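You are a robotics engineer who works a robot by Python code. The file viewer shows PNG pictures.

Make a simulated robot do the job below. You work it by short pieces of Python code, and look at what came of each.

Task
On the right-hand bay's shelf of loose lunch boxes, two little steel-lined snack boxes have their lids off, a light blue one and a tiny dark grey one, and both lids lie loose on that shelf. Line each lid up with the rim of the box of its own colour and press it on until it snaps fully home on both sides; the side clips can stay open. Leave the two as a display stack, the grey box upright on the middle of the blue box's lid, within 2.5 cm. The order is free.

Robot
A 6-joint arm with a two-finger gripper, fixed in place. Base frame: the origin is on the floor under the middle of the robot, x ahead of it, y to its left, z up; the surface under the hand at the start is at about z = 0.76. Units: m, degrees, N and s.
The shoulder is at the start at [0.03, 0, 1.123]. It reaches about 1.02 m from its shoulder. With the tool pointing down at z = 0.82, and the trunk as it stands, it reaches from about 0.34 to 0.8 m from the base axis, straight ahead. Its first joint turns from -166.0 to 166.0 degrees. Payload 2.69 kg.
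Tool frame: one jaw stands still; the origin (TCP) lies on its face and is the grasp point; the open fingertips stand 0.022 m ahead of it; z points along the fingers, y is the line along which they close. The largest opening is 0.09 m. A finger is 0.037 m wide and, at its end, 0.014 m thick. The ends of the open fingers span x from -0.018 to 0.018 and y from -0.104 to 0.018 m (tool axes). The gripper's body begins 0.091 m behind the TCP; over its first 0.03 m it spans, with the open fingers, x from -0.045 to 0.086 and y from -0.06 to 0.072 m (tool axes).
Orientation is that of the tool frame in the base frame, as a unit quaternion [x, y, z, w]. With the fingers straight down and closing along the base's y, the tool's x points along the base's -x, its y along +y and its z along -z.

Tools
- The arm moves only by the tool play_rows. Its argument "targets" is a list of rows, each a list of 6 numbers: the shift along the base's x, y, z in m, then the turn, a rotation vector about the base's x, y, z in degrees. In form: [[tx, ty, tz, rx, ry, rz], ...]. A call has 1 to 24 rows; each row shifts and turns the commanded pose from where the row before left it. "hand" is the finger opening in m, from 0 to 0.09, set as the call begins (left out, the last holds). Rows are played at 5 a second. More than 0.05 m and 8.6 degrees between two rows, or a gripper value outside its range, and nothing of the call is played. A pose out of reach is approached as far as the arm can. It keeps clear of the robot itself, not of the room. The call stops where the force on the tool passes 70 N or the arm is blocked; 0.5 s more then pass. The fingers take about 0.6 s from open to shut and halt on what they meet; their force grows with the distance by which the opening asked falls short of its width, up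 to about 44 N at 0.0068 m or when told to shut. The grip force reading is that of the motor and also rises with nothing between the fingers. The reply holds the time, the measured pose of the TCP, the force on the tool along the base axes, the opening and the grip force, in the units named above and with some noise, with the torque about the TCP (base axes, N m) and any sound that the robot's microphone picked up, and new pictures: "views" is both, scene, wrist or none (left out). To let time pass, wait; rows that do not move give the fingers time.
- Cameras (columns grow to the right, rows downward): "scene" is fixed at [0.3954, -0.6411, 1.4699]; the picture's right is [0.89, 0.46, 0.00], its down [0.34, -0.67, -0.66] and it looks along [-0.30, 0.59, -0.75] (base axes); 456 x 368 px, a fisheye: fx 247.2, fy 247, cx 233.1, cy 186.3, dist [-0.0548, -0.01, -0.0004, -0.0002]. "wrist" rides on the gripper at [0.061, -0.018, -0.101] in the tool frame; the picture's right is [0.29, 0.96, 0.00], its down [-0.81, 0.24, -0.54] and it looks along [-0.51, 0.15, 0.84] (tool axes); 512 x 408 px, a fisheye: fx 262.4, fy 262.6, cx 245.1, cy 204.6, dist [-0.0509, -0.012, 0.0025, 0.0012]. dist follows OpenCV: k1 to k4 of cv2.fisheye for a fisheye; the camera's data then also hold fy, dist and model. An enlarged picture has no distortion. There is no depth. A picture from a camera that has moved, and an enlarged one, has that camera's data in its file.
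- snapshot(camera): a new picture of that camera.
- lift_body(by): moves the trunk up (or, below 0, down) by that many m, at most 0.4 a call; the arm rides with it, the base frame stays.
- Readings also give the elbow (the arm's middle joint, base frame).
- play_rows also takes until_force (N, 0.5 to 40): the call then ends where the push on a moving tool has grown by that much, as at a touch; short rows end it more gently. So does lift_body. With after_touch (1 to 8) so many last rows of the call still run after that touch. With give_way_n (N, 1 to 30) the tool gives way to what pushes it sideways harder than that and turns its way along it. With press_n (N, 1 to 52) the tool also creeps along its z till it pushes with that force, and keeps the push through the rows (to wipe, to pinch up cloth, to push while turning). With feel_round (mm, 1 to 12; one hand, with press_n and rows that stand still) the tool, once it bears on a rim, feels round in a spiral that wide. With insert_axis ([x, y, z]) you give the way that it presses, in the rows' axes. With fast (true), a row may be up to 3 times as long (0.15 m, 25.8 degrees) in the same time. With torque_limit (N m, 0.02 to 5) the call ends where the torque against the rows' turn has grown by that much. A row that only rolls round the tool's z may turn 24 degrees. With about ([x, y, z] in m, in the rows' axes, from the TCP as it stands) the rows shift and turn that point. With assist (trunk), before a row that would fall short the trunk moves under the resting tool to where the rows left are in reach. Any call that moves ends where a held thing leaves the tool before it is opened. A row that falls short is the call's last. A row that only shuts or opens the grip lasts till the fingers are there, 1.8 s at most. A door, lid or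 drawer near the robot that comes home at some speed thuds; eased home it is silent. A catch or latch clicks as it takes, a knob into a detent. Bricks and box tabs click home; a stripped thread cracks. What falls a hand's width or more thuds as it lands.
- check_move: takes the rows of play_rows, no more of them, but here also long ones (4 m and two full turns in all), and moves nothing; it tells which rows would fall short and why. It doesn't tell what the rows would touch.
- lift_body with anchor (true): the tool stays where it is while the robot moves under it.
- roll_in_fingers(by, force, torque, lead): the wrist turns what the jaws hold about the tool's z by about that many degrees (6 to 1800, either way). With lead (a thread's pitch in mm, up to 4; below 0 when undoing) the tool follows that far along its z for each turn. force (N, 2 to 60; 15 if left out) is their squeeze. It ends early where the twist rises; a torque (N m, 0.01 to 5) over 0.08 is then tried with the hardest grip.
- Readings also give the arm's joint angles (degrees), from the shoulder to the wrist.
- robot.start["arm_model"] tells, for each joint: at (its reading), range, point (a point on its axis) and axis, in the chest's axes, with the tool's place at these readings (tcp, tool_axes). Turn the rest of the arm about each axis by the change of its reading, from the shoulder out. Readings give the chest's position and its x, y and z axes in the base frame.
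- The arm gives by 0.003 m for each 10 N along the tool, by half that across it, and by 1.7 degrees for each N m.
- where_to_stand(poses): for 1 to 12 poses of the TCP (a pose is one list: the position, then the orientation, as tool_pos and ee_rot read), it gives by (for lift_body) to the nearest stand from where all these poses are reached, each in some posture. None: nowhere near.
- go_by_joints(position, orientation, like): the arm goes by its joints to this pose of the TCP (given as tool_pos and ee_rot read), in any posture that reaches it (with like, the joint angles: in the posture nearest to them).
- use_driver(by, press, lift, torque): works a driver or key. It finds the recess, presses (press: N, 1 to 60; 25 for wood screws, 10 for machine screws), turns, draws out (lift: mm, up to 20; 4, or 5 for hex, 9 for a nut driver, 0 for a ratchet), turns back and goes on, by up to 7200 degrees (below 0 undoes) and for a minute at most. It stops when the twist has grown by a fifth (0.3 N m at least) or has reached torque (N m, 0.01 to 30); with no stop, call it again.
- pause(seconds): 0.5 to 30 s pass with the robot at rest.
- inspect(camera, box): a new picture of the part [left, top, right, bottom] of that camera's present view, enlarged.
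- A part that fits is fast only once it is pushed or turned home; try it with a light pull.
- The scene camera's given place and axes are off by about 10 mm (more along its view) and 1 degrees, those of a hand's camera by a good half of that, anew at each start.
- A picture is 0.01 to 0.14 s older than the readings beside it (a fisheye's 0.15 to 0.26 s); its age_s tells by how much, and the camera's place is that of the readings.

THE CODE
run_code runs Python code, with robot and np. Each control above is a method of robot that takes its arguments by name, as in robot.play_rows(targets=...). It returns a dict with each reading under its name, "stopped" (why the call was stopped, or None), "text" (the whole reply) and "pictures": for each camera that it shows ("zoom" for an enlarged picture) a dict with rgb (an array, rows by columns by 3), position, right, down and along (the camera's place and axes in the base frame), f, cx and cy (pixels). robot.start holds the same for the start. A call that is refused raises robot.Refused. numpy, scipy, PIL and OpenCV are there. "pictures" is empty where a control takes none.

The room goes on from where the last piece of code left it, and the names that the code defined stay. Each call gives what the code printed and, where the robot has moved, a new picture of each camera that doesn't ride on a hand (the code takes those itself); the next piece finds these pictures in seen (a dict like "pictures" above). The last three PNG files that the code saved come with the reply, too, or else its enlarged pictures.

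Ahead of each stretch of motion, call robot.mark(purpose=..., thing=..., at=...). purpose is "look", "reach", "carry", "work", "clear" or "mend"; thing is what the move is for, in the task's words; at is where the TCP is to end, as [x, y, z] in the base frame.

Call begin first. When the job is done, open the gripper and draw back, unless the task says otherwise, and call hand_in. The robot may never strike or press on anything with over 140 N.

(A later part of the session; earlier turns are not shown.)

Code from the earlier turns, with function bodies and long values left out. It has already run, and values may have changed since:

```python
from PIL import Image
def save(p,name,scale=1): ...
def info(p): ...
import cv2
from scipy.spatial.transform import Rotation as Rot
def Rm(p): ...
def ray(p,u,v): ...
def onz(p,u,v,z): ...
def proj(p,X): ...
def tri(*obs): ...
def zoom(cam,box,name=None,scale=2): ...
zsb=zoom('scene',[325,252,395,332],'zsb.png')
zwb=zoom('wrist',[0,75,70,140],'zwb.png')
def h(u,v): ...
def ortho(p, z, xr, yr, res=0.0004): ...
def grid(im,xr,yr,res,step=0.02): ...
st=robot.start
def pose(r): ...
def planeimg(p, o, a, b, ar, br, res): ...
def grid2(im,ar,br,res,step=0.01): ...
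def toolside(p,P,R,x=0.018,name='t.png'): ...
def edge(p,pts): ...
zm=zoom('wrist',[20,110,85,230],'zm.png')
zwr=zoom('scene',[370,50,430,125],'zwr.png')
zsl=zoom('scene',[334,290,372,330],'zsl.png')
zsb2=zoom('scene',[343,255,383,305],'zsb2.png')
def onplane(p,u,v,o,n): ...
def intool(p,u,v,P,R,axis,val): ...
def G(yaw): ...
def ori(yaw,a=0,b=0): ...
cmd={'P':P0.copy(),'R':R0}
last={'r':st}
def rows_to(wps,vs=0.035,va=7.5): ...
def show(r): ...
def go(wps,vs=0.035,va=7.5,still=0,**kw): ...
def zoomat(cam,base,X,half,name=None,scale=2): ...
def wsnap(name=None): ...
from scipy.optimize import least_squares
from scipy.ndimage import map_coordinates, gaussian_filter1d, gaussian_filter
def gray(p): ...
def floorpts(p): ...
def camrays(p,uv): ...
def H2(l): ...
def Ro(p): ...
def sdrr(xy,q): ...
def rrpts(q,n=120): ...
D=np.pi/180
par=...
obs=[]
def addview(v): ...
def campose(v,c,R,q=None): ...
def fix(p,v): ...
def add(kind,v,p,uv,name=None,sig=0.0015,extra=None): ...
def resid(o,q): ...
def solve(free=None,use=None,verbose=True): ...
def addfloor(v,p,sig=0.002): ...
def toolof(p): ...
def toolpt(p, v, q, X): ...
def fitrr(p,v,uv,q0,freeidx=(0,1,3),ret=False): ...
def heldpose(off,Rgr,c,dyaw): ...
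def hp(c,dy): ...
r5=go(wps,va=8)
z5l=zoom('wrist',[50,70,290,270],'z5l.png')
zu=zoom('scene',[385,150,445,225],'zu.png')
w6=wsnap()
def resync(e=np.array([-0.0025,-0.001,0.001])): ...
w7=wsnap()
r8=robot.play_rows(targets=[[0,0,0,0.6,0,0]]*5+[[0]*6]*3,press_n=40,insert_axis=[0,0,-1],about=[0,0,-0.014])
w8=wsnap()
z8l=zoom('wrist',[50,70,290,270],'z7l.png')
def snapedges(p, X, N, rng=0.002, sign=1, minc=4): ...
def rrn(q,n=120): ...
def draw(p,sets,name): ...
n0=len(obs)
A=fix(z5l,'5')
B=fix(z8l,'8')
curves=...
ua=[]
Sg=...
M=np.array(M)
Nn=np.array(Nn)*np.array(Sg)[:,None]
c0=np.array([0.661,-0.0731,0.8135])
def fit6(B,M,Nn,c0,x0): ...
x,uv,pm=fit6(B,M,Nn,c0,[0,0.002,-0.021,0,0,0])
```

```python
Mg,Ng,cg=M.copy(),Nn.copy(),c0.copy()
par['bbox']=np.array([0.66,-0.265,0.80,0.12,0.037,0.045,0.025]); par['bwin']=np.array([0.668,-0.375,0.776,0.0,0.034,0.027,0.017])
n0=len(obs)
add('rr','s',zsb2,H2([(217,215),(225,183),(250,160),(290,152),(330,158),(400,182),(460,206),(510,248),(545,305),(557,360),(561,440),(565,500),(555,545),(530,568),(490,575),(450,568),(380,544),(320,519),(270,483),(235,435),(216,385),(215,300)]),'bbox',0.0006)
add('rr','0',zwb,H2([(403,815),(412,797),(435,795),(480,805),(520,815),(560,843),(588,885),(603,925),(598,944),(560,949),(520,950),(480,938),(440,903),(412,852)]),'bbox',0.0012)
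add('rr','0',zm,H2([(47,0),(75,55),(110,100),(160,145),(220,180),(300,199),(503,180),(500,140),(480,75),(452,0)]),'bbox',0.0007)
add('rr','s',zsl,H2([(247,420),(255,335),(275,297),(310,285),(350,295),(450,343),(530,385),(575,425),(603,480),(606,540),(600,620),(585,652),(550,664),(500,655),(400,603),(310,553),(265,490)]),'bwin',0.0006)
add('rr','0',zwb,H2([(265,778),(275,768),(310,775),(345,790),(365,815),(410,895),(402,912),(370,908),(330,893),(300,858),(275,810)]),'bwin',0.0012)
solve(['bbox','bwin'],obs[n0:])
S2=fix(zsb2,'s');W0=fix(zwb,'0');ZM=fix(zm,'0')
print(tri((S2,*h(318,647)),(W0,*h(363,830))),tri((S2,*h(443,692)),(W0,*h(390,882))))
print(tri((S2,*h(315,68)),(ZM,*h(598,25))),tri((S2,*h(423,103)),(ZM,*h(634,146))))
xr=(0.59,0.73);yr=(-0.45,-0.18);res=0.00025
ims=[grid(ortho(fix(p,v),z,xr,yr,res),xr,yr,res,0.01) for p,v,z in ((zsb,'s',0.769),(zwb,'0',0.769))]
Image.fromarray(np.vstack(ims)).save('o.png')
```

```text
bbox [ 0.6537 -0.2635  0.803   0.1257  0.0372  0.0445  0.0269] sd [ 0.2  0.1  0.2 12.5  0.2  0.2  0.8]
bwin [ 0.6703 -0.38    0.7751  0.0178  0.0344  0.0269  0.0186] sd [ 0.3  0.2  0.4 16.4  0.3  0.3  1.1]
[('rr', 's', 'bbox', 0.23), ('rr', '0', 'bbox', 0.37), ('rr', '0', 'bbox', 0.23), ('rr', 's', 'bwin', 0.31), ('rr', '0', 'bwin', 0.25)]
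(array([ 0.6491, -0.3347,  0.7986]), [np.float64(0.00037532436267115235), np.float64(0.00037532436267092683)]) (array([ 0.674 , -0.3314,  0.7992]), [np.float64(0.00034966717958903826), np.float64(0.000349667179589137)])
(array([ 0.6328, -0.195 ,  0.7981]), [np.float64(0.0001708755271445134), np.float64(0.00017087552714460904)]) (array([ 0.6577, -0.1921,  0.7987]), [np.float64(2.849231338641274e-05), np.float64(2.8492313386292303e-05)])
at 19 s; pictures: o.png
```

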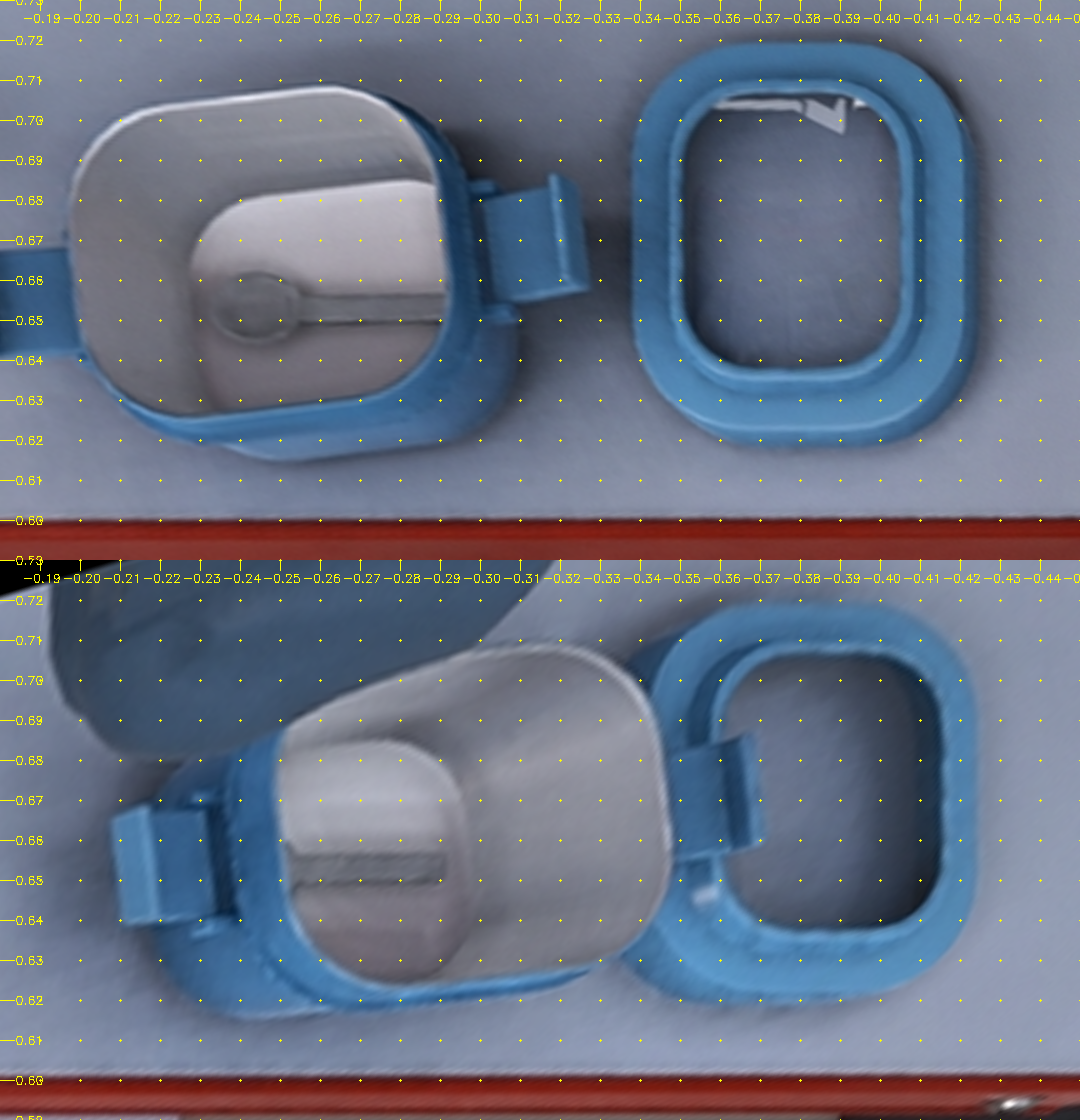

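```python
am=robot.start['arm_model']
def fk(r):
    q=np.array(r['joint angles'])-np.array(am['at']); R=Rot.identity(); t=np.zeros(3); pts=[];axs=[]
    for i in range(7):
        p=np.array(am['point'][i]);a=np.array(am['axis'][i]); pts.append(R.apply(p)+t); axs.append(R.apply(a))
        Ri=Rot.from_rotvec(a*q[i]*D); t=t+R.apply(p-Ri.apply(p)); R=R*Ri
    C=np.array(r['chest axes']).T; c=np.array(r['chest position'])
    return np.array(pts)@C.T+c,np.array(axs)@C.T,C@(R.apply(am['tcp'])+t)+c
def circ(c,a,r,n=60):
    u=np.cross(a,[0,0,1.]);u/=np.linalg.norm(u);v=np.cross(a,u);t=np.linspace(0,2*np.pi,n)[:,None]; return c+r*(u*np.cos(t)+v*np.sin(t))
for r,p,nm in ((r5,zu,'a.png'),(st,zwr,'b.png')):
    pts,axs,tcp=fk(r); P,R=pose(r); wc=P+R.apply([0,0,-0.238]); print(pts[5],wc,axs[5],tcp,P,axs[4])
    pf=fix(p,'s'); draw(pf,[proj(pf,circ(wc+axs[5]*s,axs[5],0.04)) for s in (-0.03,0,0.03)],nm)
```

```text
[ 0.6444 -0.0638  1.065 ] [ 0.6478 -0.0631  1.0635] [0.2621 0.9557 0.1339] [ 0.6572 -0.0343  0.8291] [ 0.6601 -0.0337  0.8277] [ 0.6268 -0.0631 -0.7767]
[0.5786 0.1217 1.3044] [0.5826 0.1218 1.3019] [-0.2164  0.9763 -0.    ] [0.579  0.1218 1.0664] [0.5821 0.1218 1.0639] [ 0.8333  0.1846 -0.5211]
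at 19 s; pictures: a.png, b.png
```

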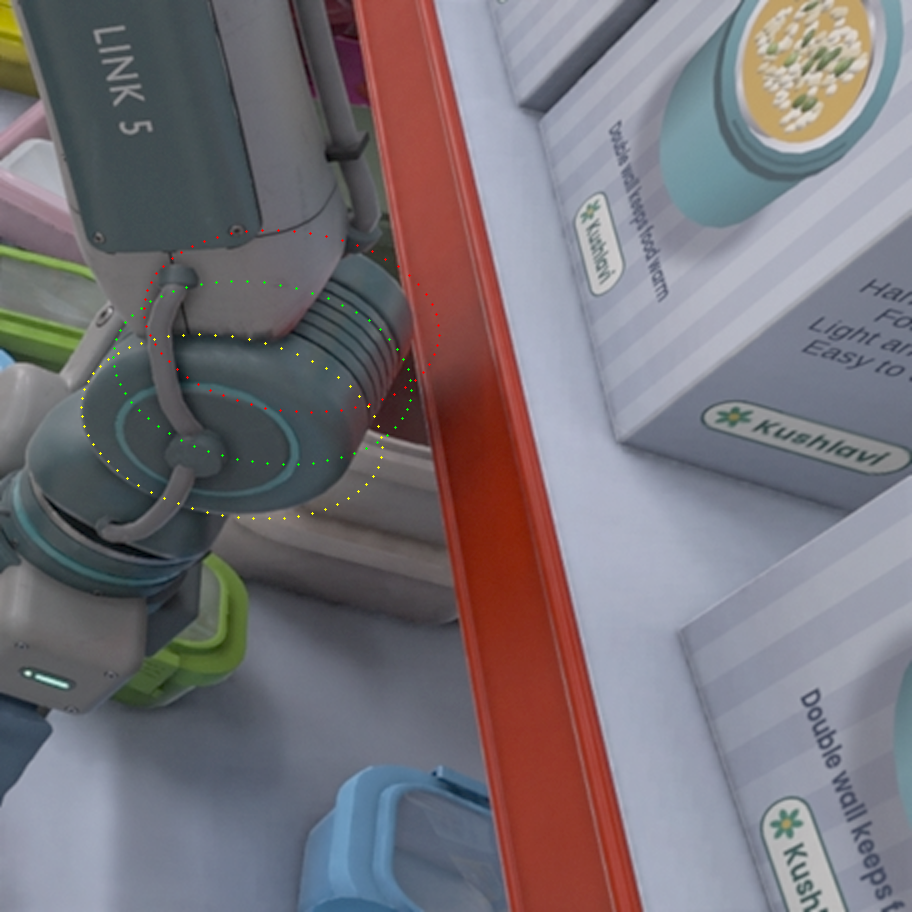

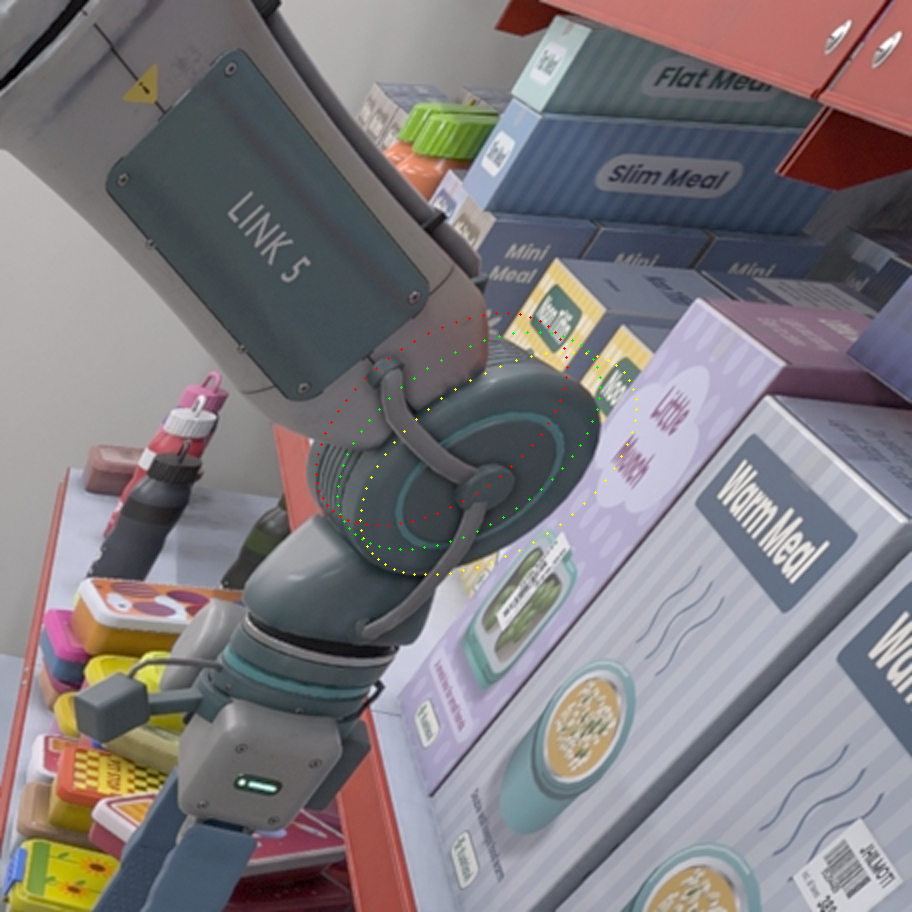

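```python
robot.mark(purpose='clear',thing='dark grey lid',at=[0.648,-0.028,0.85])
r=robot.play_rows(targets=[[-0.0011/3,0,0.0115/3,-2.85/3,-0.4/3,-0.3/3]]*3)
cmd['R']=Rot.from_rotvec([-2.85,-0.4,-0.3],degrees=True)*cmd['R']; last['r']=r; resync(); show(r)
if r['contact_force'][2]<8:
    Pq=cmd['P'].copy(); Rb=ori(5,6.5,5)
    r=go([(Pq,None),(Pq+[0,0.002,0.002],None),(Pq+[-0.003,0.004,0.016],None),(Pq+[-0.012,0.002,0.04],None)],hand=0.09)
    robot.mark(purpose='reach',thing='light blue lid',at=[0.627,-0.339,0.784])
    r9=go([([0.645,-0.06,0.862],ori(0.5,7,4)),([0.638,-0.235,0.868],Rb)],vs=0.04)
    w9=wsnap('w9.png'); print(toolof(w9)[0]-cmd['P'])
    z9b=zoomat('wrist',w9,[0.654,-0.2635,0.80],(0.045,0.075),'z9b.png')
    z9f=zoom('wrist',[170,0,480,180]); z9g=zoomat('wrist',w9,[0.661,-0.075,0.785],(0.05,0.07),'z9g.png')
```

```text
tool [ 0.6609 -0.0316  0.8048]
{'stopped': None, 'clock': 20.1, 'tool_pos': [0.661, -0.0309, 0.805], 'contact_force': [1.4, 1.0, 13.8], 'wrist_torque': [-0.1, -0.04, -0.03], 'width': 0.0785, 'gripper_force': 37.2, 'joint angles': [5.5, 56.0, 0.0, 86.8, 12.4, 34.8, -15.0]}
  | joints allow a turn about the tool's z of: [180.0, -150.0]
  err mm [-2.4487 -0.3015  1.2238] deg [-0.3677 -0.1082  0.0078] wrist [ 0.6462 -0.0589  1.0409]
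at 20 s; pictures: scene
```

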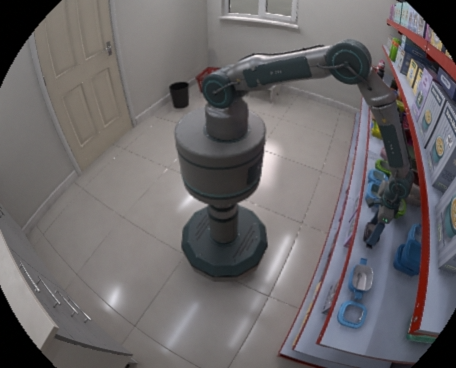

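```python
r=robot.play_rows(targets=[[0,0,0.0058,0,0,0]]); last['r']=r; resync(); show(r)
if r['contact_force'][2]<8:
    Pq=cmd['P'].copy(); Rb=ori(5,6.5,5)
    r=go([(Pq,None),(Pq+[0,0.002,0.002],None),(Pq+[-0.003,0.004,0.016],None),(Pq+[-0.012,0.002,0.04],None)],hand=0.09)
    robot.mark(purpose='reach',thing='light blue lid',at=[0.627,-0.339,0.784])
    r9=go([([0.645,-0.06,0.862],ori(0.5,7,4)),([0.638,-0.235,0.868],Rb)],vs=0.04)
    w9=wsnap('w9.png'); print(toolof(w9)[0]-cmd['P'])
    z9b=zoomat('wrist',w9,[0.654,-0.2635,0.80],(0.045,0.075),'z9b.png')
    z9f=zoom('wrist',[170,0,480,180]); z9g=zoomat('wrist',w9,[0.661,-0.075,0.785],(0.05,0.07),'z9g.png')
```

```text
tool [ 0.6592 -0.0325  0.8044]
{'stopped': None, 'clock': 20.6, 'tool_pos': [0.6599, -0.0316, 0.8044], 'contact_force': [0.7, -0.9, 2.0], 'wrist_torque': [-0.16, -0.08, 0.03], 'width': 0.0785, 'gripper_force': 38.1, 'joint angles': [5.6, 55.6, 0.0, 87.4, 12.8, 34.6, -15.6]}
  | joints allow a turn about the tool's z of: [180.0, -150.0]
  err mm [-1.8185 -0.1394  1.0228] deg [-0.1386  0.0051  0.0218] wrist [ 0.6455 -0.0605  1.0402]
{'stopped': None, 'clock': 22.2, 'tool_pos': [0.6467, -0.0301, 0.8426], 'contact_force': [-0.3, -0.4, 0.1], 'wrist_torque': [-0.03, 0.01, -0.03], 'width': 0.0901, 'gripper_force': 0.0, 'joint angles': [5.6, 50.5, 0.0, 91.0, 12.4, 36.2, -14.9]}
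  | joints allow a turn about the tool's z of: [180.0, -150.0]
  err mm [-3.0185 -0.6394 -0.7772] deg [-0.1347  0.1265 -0.0853] wrist [ 0.6328 -0.059   1.0784]
{'stopped': None, 'clock': 23.8, 'tool_pos': [0.6349, -0.2353, 0.8683], 'contact_force': [0.6, 0.1, 0.4], 'wrist_torque': [-0.03, 0.02, 0.02], 'width': 0.0901, 'gripper_force': 0.1, 'joint angles': [24.3, 52.0, 0.0, 82.2, 11.6, 45.1, -37.6]}
  | joints allow a turn about the tool's z of: [210.0, -130.0]
  err mm [-3.1 -0.3  0.3] deg [ 0.1695  0.2454 -0.0889] wrist [ 0.6177 -0.2646  1.1039]
cam in tool [ 0.0612 -0.0198 -0.1022] [-0.5145  0.1541  0.8435]
[-0.0028 -0.0021  0.0011]
at 24 s; pictures: scene, w9.png, z9b.png, z9g.png
```

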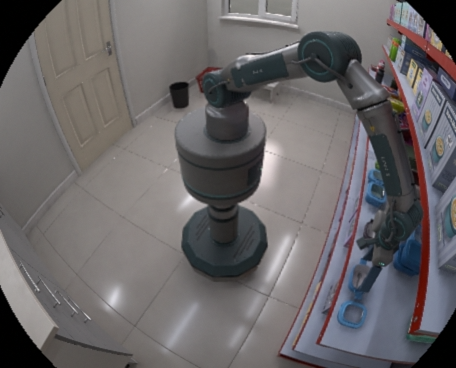

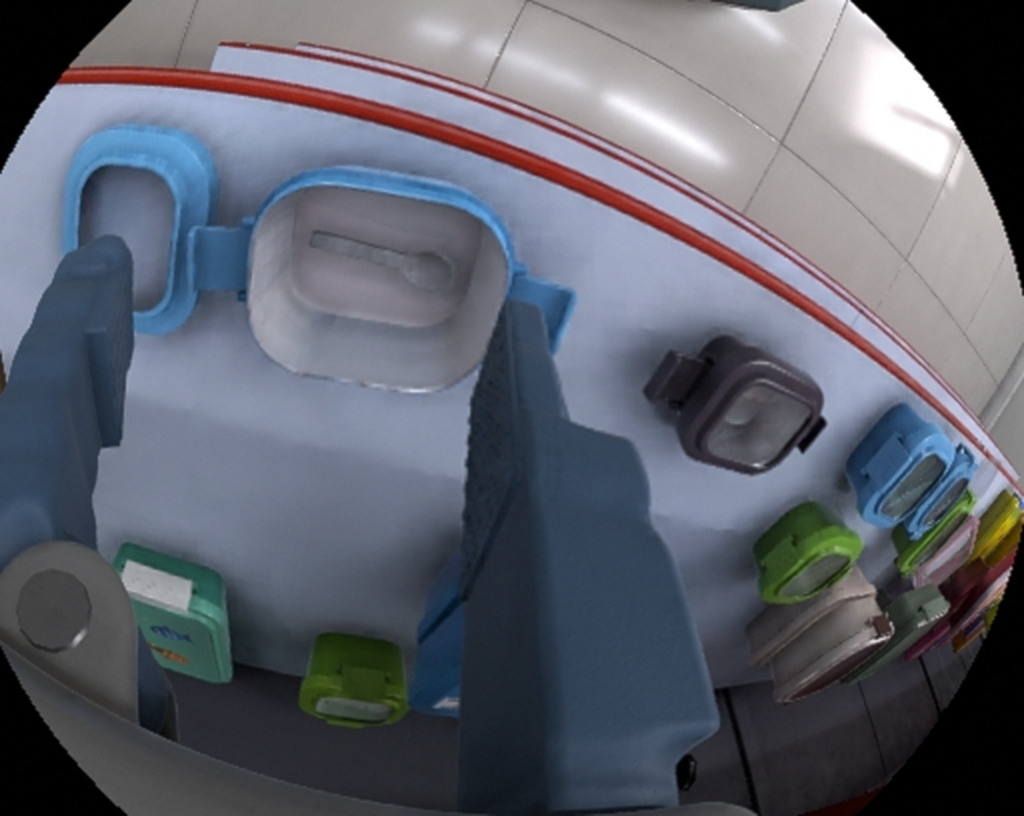

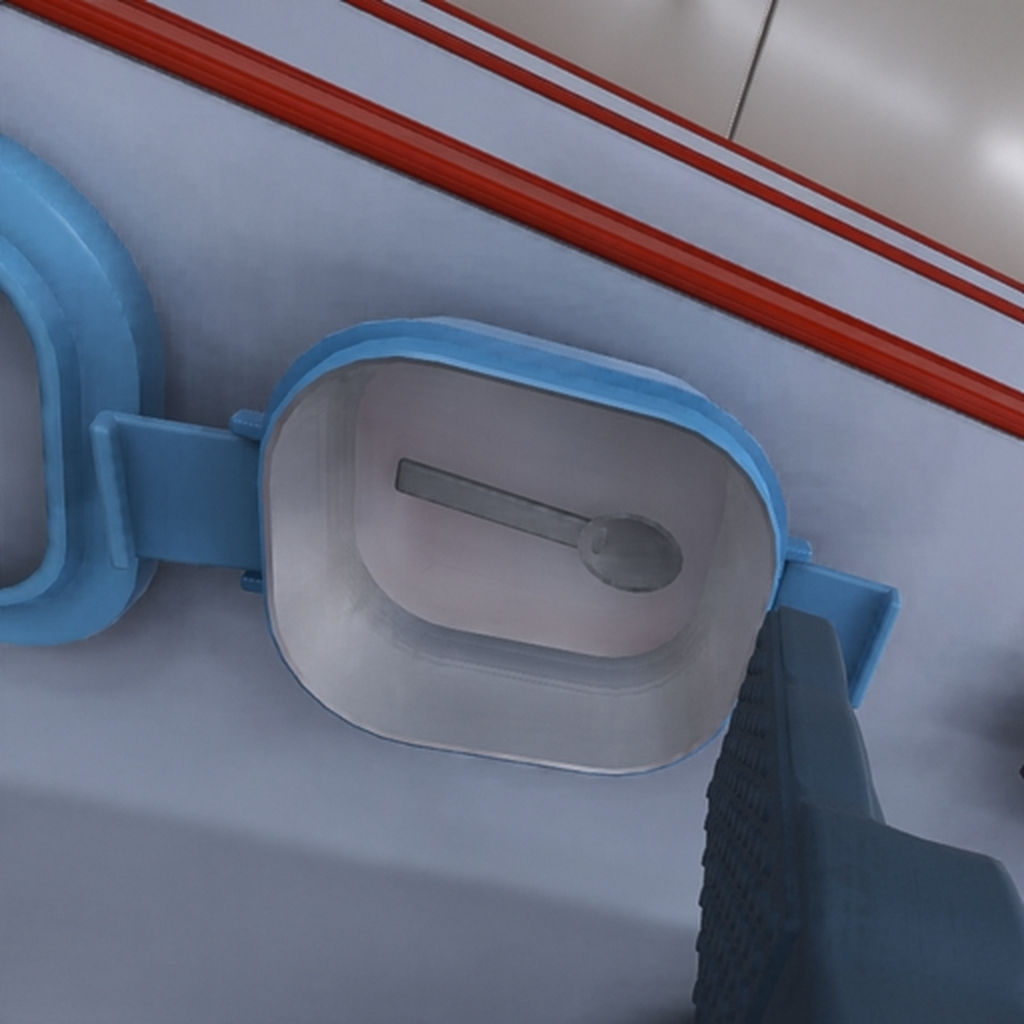

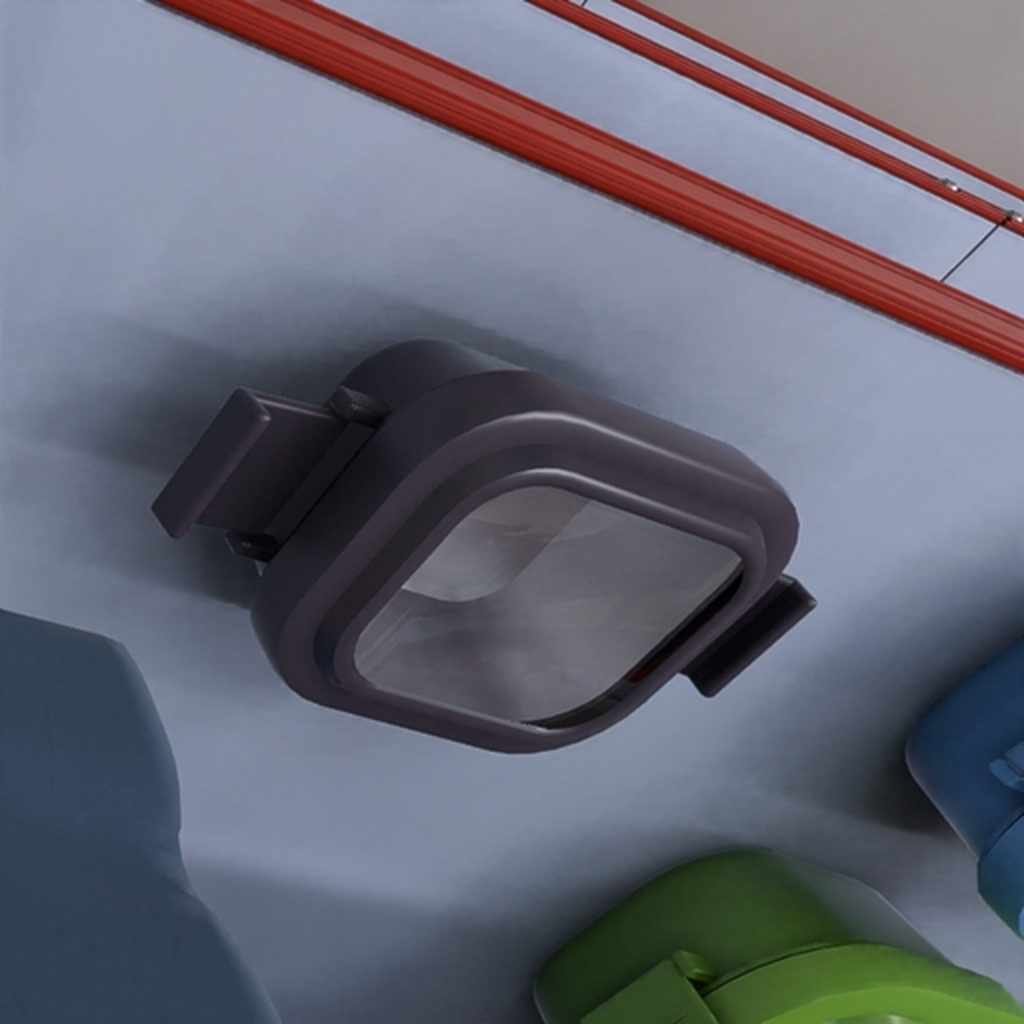

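```python
z9l=zoom('wrist',[25,55,130,175],'z9l.png')
n0=len(obs); addfloor('9',z9f); addfloor('9',w9)
add('line','9',z9b,H2([(0,3),(1024,442)]),'edge',0.0004); add('line','9',z9g,H2([(148,0),(1024,378)]),'edge',0.0005)
add('rr','9',z9b,H2([(263,480),(270,425),(298,390),(340,366),(390,357),(440,363),(540,388),(640,414),(700,438),(745,474),(772,520),(778,560),(770,605),(722,732),(690,756),(650,770),(610,774),(500,757),(400,741),(345,718),(300,680),(273,635),(266,570)]),'bbox',0.0003)
solve(['v9'],obs[n0:],False)
X,N=rrn(par['bwin'],40); uv,ok=snapedges(fix(z9l,'9'),X,N,0.002,0,2); draw(z9l,[uv[ok],proj(fix(z9l,'9'),X)],'a.png')
solve()
xr=(0.59,0.73);yr=(-0.45,-0.18);res=0.00025
ims=[grid(ortho(fix(p,v),z,xr,yr,res),xr,yr,res,0.01) for p,v,z in ((z9b,'9',0.795),(z9l,'9',0.7685))]
Image.fromarray(np.vstack(ims)).save('o.png')
```

```text
9 20
9 16
W [ 0.0012  0.0015  0.002  -0.0066 -0.002  -0.0019] sd [0.3 0.5 0.7 1.  1.6 2. ]
S [-0.0059  0.0002  0.0066 -0.0069 -0.0002 -0.0175] sd [1.8 1.7 1.6 1.4 1.8 1.9]
floor [0.4033 0.4199 0.0034 0.601 ] sd [0.8 1.7 2.3 0.7]
edge [ 0.6027  0.7584 -0.0033] sd [0.3 1.  2.4]
gbox [ 0.6599 -0.0714  0.7917 -0.0017  0.0283  0.036   0.0166] sd [0.4 0.4 0.8 5.5 0.1 0.1 0.3]
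gwin [0.6593 0.0187 0.7747 0.0094 0.0291 0.0221 0.0113] sd [0.4 0.4 0.8 6.6 0.1 0.1 0.4]
pad [ 0.0157 -0.0449] sd [0.4 1. ]
v0 [ 0.0004  0.0005  0.0001 -0.0017 -0.0023  0.0001] sd [0.4 0.4 0.5 1.  1.  0.9]
v1 [ 0.0004 -0.0006 -0.      0.0031 -0.0018 -0.0008] sd [0.3 0.4 0.4 1.  0.9 1. ]
v2 [ 0.0001 -0.0008 -0.0002  0.0001  0.0027 -0.0012] sd [0.3 0.3 0.4 1.  0.9 0.9]
v3 [ 0.0001  0.001  -0.0003  0.0006  0.0014  0.0003] sd [0.3 0.3 0.4 1.  1.  1. ]
v4 [ 0.0001  0.0001 -0.0001  0.      0.0001 -0.0001] sd [0.4 0.4 0.5 2.  2.1 2. ]
v5 [-0.0004  0.0002 -0.0004  0.0013  0.0016  0.0001] sd [0.4 0.3 0.4 1.2 1.1 1.1]
v6 [-0.0007  0.0002  0.0007 -0.0008 -0.0021 -0.0012] sd [0.4 0.3 0.4 1.2 1.1 1.1]
v8 [ 0.0001 -0.0002 -0.0001 -0.0004 -0.0003  0.0004] sd [0.6 0.5 0.5 1.2 1.1 1.2]
bbox [ 0.6538 -0.2644  0.8029  0.1137  0.0373  0.0446  0.0265] sd [0.7 0.5 0.9 6.5 0.2 0.2 0.4]
bwin [ 0.6705 -0.3811  0.7749  0.0188  0.0345  0.0269  0.0187] sd [ 1.   0.8  1.  16.5  0.3  0.3  1.1]
v9 [ 0.0009 -0.0001  0.0005 -0.0029  0.0012  0.0021] sd [0.5 0.5 0.5 1.2 1.  1.1]
[('floor', 's', None, 0.33), ('floor', '0', None, 0.11), ('floor', '0', None, 0.2), ('floor', '1', None, 0.2), ('floor', '1', None, 0.19), ('floor', '2', None, 0.31), ('floor', '2', None, 0.17), ('rr', '0', 'gbox', 0.32), ('rr', '1', 'gbox', 0.31), ('rr', '2', 'gbox', 0.35), ('rr', 's', 'gbox', 0.55), ('rr', '1', 'gwin', 0.26), ('rr', '2', 'gwin', 0.32), ('rr', '0', 'gwin', 0.16), ('rr', 's', 'gwin', 0.28), ('line', '0', 'edge', 0.02), ('line', '1', 'edge', 0.21), ('line', '1', 'edge', 0.42), ('line', '2', 'edge', 0.76), ('line', '2', 'edge', 0.32), ('line', 's', 'edge', 0.29), ('line', 's', 'edge', 0.37), ('pt', '0', 'pad', 0.56), ('pt', 's', 'pad', 0.46), ('pt', 's', 'pad', 0.14), ('rr', '3', 'gwin', 0.37), ('rr', '3', 'gbox', 0.24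), ('line', '3', 'edge', 1.33), ('floor', '3', None, 0.12), ('floor', '3', None, 0.12), ('pt', 's', 'pad', 0.16), ('rr', '4', 'gbox', 0.26), ('floor', '5', None, 0.17), ('floor', '5', None, 0.12), ('rr', '5', 'gbox', 0.64), ('line', '5', 'edge', 0.15), ('floor', '6', None, 0.15), ('floor', '6', None, 0.15), ('line', '6', 'edge', 0.91), ('rr', '6', 'gbox', 0.27), ('floor', '8', None, 0.12), ('floor', '8', None, 0.21), ('line', '8', 'edge', 0.15), ('rr', 's', 'bbox', 0.23), ('rr', '0', 'bbox', 0.4), ('rr', '0', 'bbox', 0.21), ('rr', 's', 'bwin', 0.31), ('rr', '0', 'bwin', 0.23), ('floor', '9', None, 0.04), ('floor', '9', None, 0.28), ('line', '9', 'edge', 0.2), ('line', '9', 'edge', 0.47), ('rr', '9', 'bbox', 0.3)]
at 24 s; pictures: z9l.png, a.png, o.png
```

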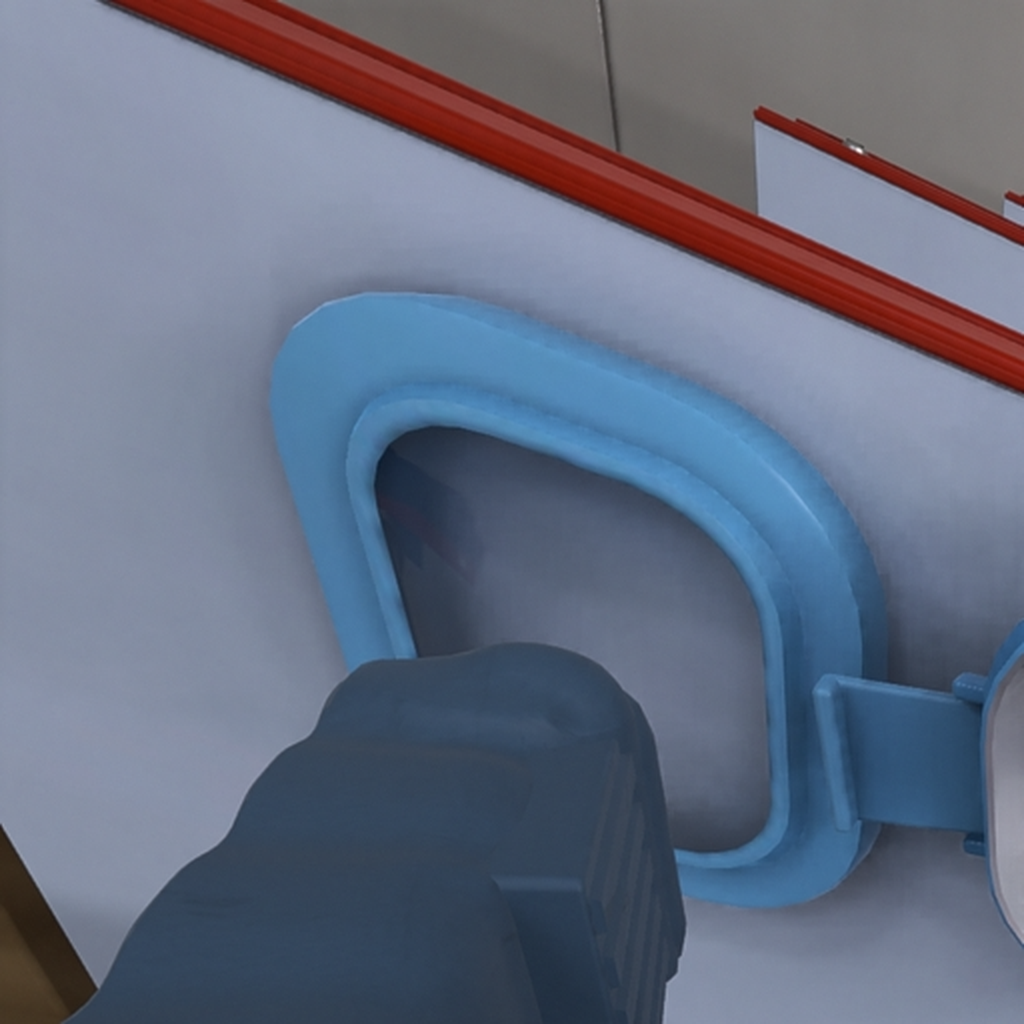

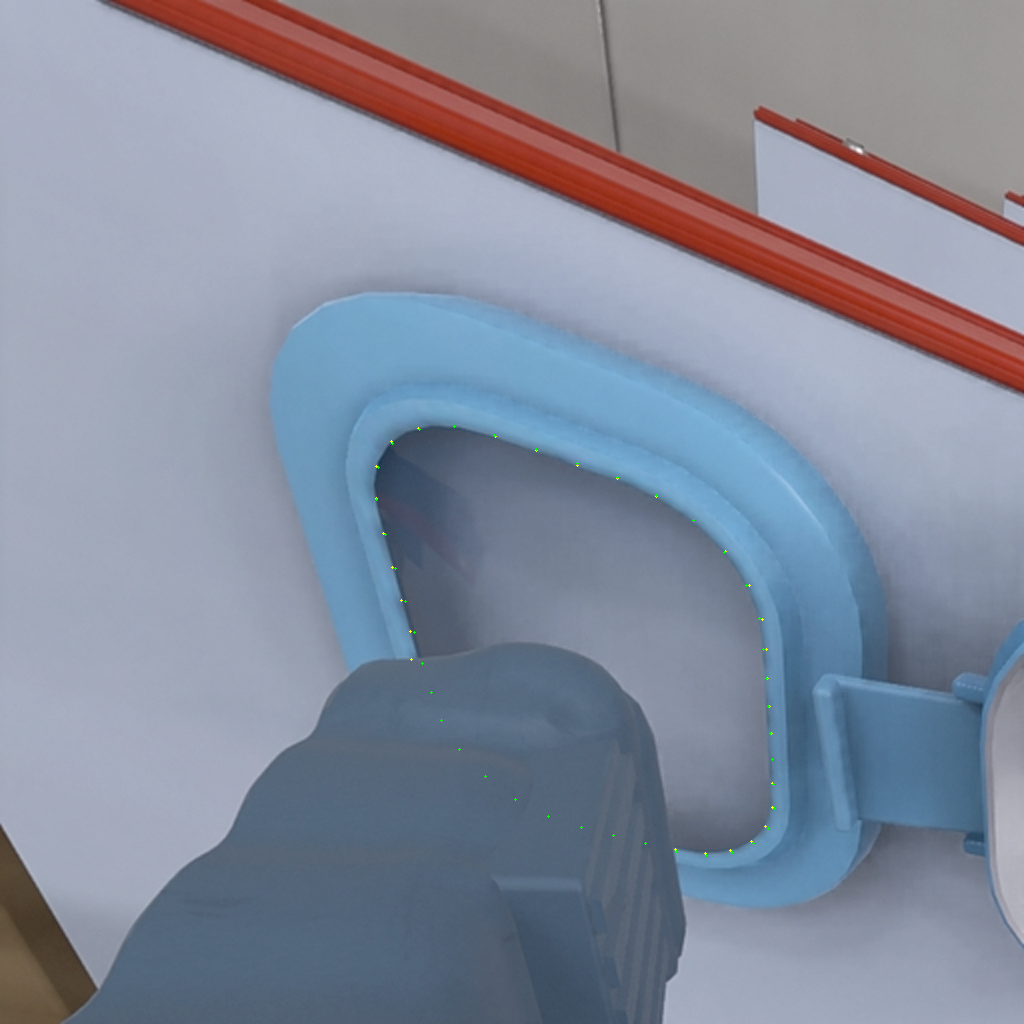

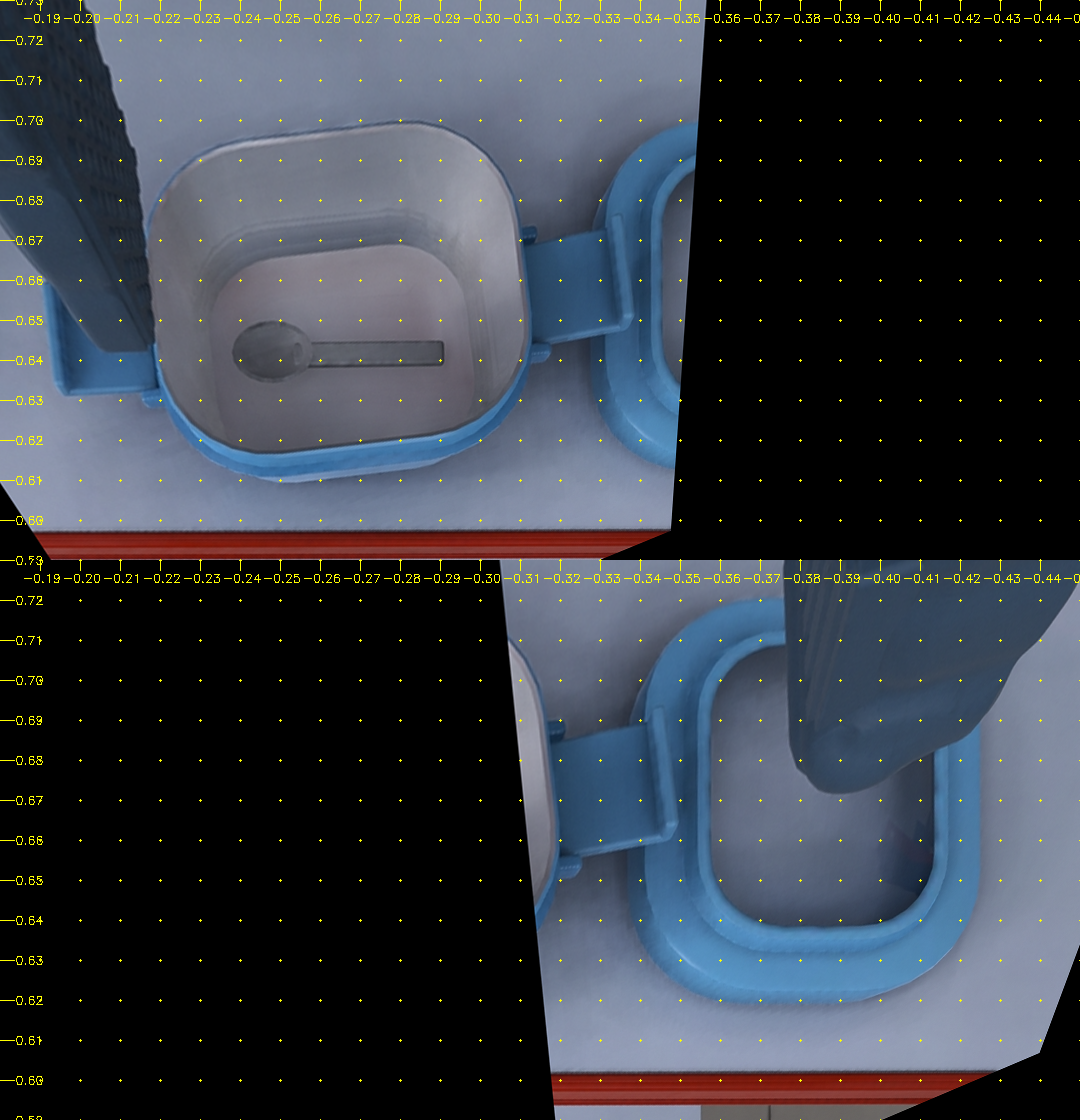

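```python
E=np.array([-0.003,-0.001,0.0013])
robot.mark(purpose='reach',thing='light blue lid',at=[0.623,-0.341,0.784])
r=go([(np.array([0.621,-0.32,0.85])-E,Rb),(np.array([0.619,-0.338,0.832])-E,Rb),(np.array([0.620,-0.341,0.812])-E,Rb),(np.array([0.6215,-0.341,0.798])-E,Rb)])
r=go([(np.array([0.623,-0.341,0.7838])-E,Rb)],vs=0.005,until_force=4)
wa=wsnap(); print(toolof(wa)[0])
if not r['stopped']:
    robot.mark(purpose='work',thing='light blue lid',at=[0.623,-0.3655,0.784])
    r=go([(np.array([0.6235,-0.3655,0.7838])-E,Rb)],vs=0.005,until_force=6)
w10=wsnap('w10.png'); print(toolof(w10)[0])
z10l=zoom('wrist',[50,90,330,300],'z10l.png'); z10f=zoom('wrist',[170,0,480,180])
zs10=zoom('scene',[325,262,395,342],'zs10.png')
```

```text
{'stopped': None, 'clock': 26.1, 'tool_pos': [0.6218, -0.3392, 0.7976], 'contact_force': [-0.1, 1.0, -0.3], 'wrist_torque': [-0.03, -0.02, 0.0], 'width': 0.0901, 'gripper_force': 0.0, 'joint angles': [32.7, 63.6, 0.0, 70.3, 11.3, 46.6, -45.7]}
  | joints allow a turn about the tool's z of: [210.0, -120.0]
  err mm [-2.7  0.8  0.9] deg [-0.0536  0.1207 -0.1051] wrist [ 0.6041 -0.3676  1.0332]
{'stopped': None, 'clock': 27.1, 'tool_pos': [0.6224, -0.3405, 0.7836], 'contact_force': [0.4, -0.1, -0.6], 'wrist_torque': [0.0, -0.01, 0.02], 'width': 0.0901, 'gripper_force': 0.2, 'joint angles': [32.7, 65.2, 0.0, 69.5, 11.4, 45.9, -45.9]}
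  | joints allow a turn about the tool's z of: [210.0, -120.0]
  err mm [-3.6 -0.5  1.1] deg [ 0.0533  0.2514 -0.2129] wrist [ 0.6051 -0.3693  1.0192]
cam in tool [ 0.0621 -0.0192 -0.1004] [-0.5141  0.1563  0.8434]
[ 0.6218 -0.3413  0.7826]
{'stopped': None, 'clock': 28.5, 'tool_pos': [0.6233, -0.365, 0.7842], 'contact_force': [0.0, -1.0, 0.0], 'wrist_torque': [0.0, -0.03, 0.03], 'width': 0.0901, 'gripper_force': 0.1, 'joint angles': [34.4, 66.9, 0.0, 65.3, 10.9, 48.5, -46.9]}
  | joints allow a turn about the tool's z of: [220.0, -120.0]
  err mm [-3.2 -0.5  1.7] deg [ 0.0606  0.1259 -0.1003] wrist [ 0.6056 -0.3939  1.0198]
cam in tool [ 0.0622 -0.0202 -0.1007] [-0.5134  0.1524  0.8444]
[ 0.6227 -0.3673  0.7832]
at 28 s; pictures: scene, w10.png, z10l.png, zs10.png
```

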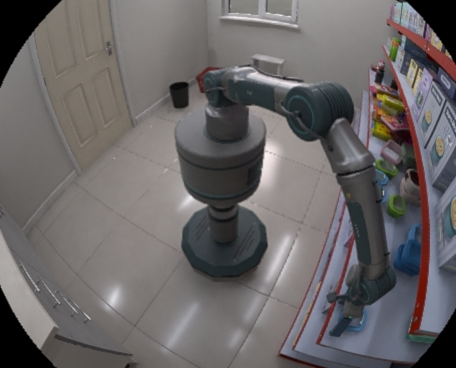

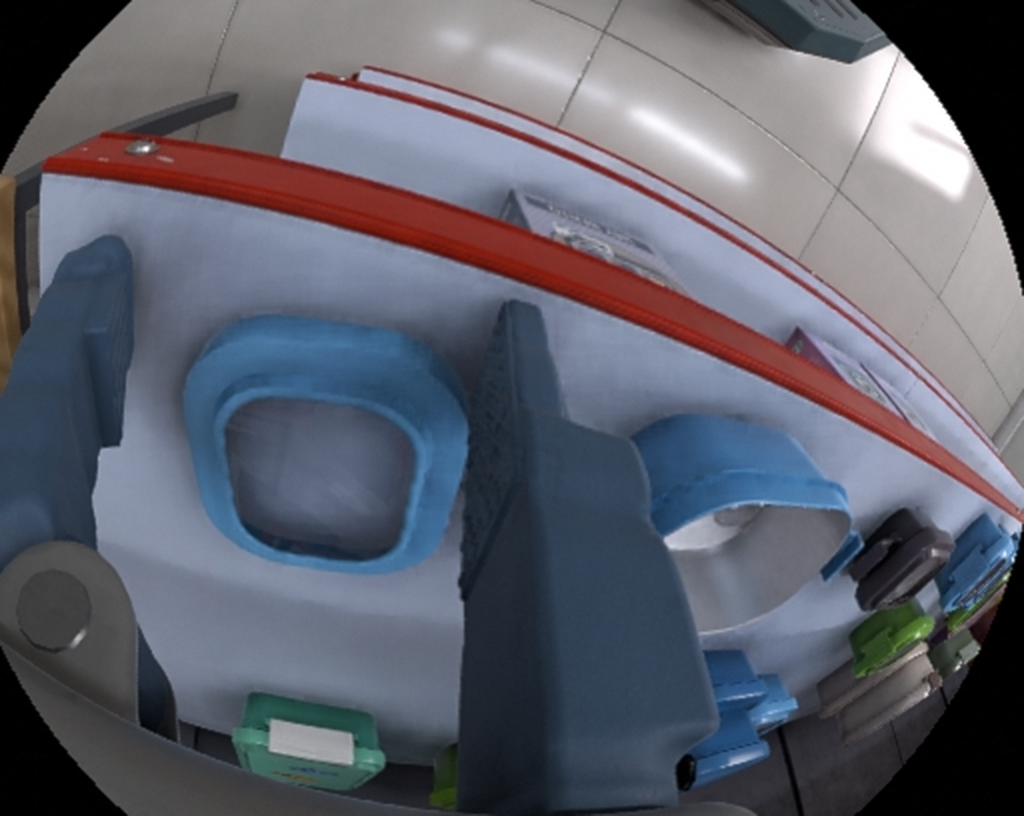

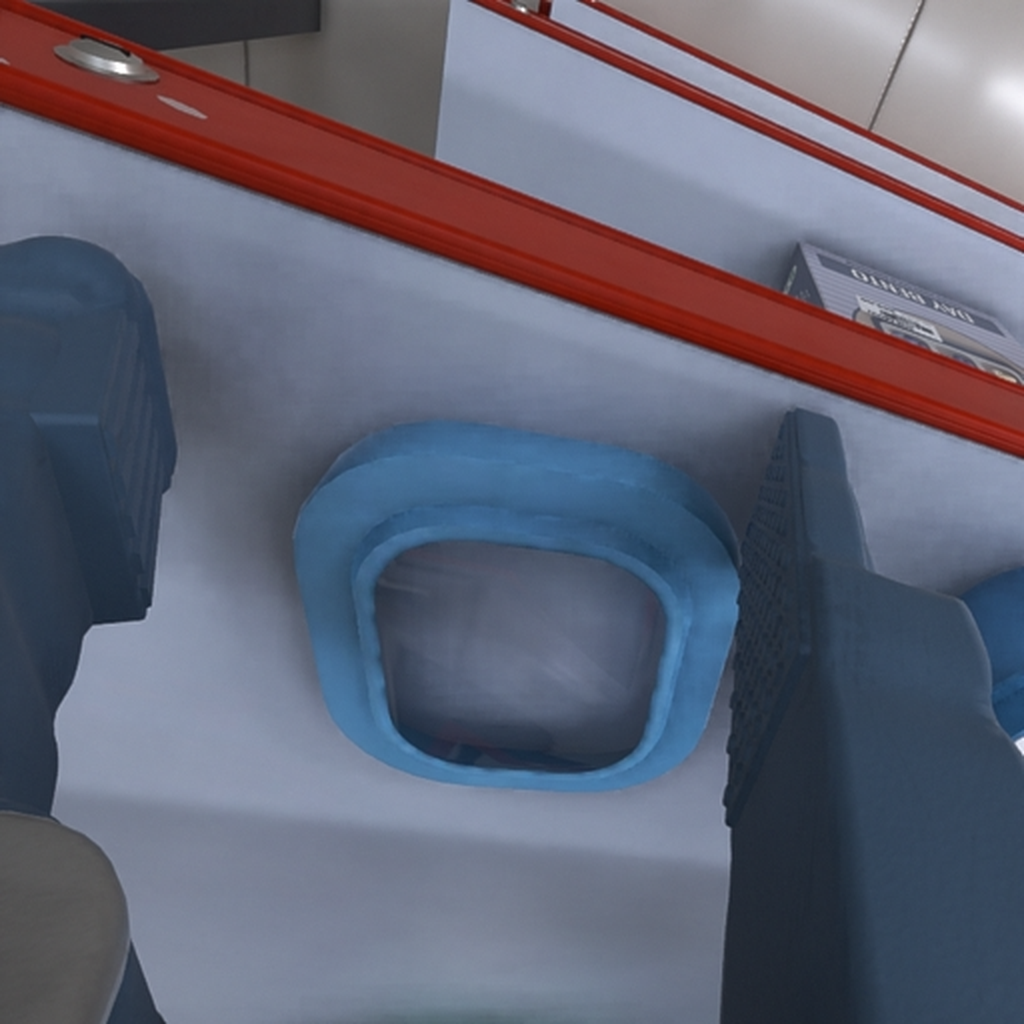

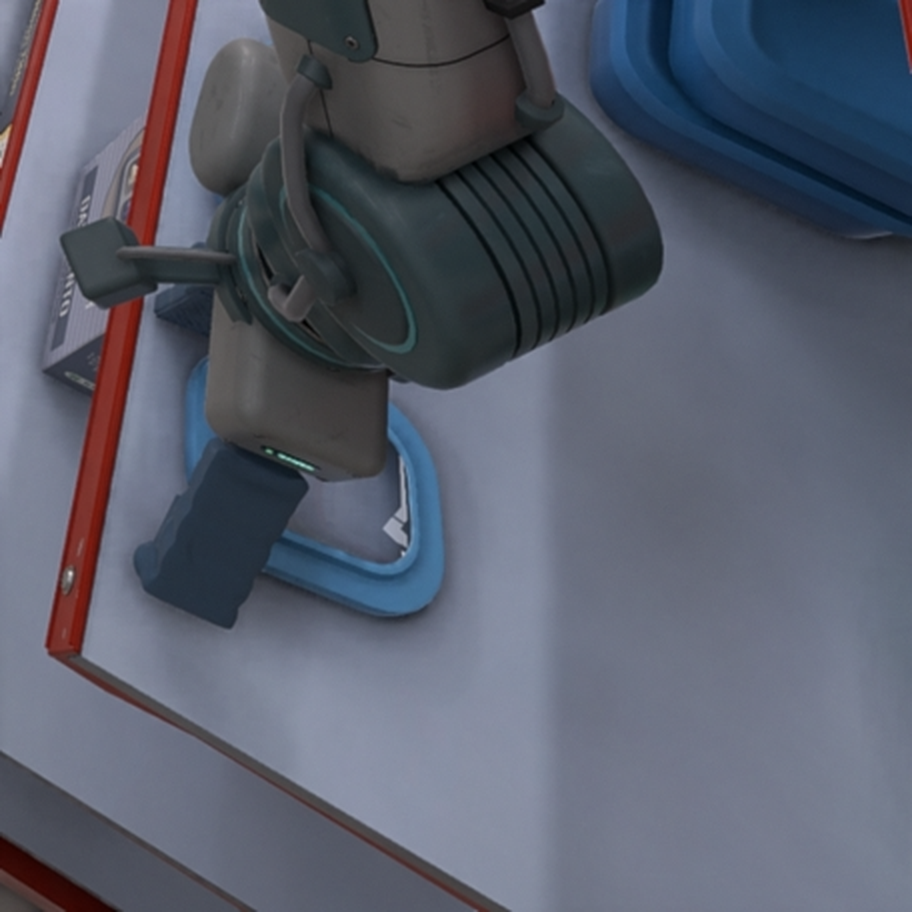

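```python
n0=len(obs); addfloor('10',z10f); addfloor('10',w10); add('line','10',z10l,H2([(0,105),(1024,462)]),'edge',0.0004); solve(['v10'],obs[n0:])
bl=fitrr(z10l,'10',H2([(373,600),(382,567),(410,547),(450,540),(520,547),(590,557),(635,575),(663,605),(665,640),(652,700),(640,745),(615,765),(580,772),(500,769),(440,758),(405,738),(388,705),(380,650)]),par['bwin']+[0,-0.02,0,0.1,0,0,0])
fitrr(zs10,'s',H2([(287,532),(330,548),(375,563),(400,560),(410,535),(408,480),(400,452)]),bl)
xr=(0.59,0.73);yr=(-0.48,-0.32);res=0.0002
ims=[grid(ortho(fix(p,v),z,xr,yr,res),xr,yr,res,0.01) for p,v,z in ((z10l,'10',0.769),(z10l,'10',0.7585))]
Image.fromarray(np.hstack(ims)).save('o.png')
pts,axs,tcp=fk(r); pf=fix(zs10,'s'); print(pts[5],axs[5]); draw(pf,[proj(pf,circ(pts[5]+axs[5]*s,axs[5],0.036)) for s in (-0.028,0,0.028)],'a.png')
```

```text
10 21
10 18
v10 [ 0.0003 -0.     -0.     -0.0026  0.0021  0.0011] sd [0.6 0.4 0.6 1.  0.7 0.9]
[('floor', '10', None, 0.17), ('floor', '10', None, 0.15), ('line', '10', 'edge', 0.77)]
fit [ 0.6772 -0.3977  0.7749  0.1519  0.0345  0.0269  0.0187] yaw 8.70316103089068 rms 0.3049485648845733
fit [ 0.6769 -0.3932  0.7749  0.1732  0.0345  0.0269  0.0187] yaw 9.922720307981594 rms 0.47519453986540855
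[ 0.6013 -0.3932  1.0218] [0.6597 0.738  0.1419]
at 28 s; pictures: o.png, a.png
```

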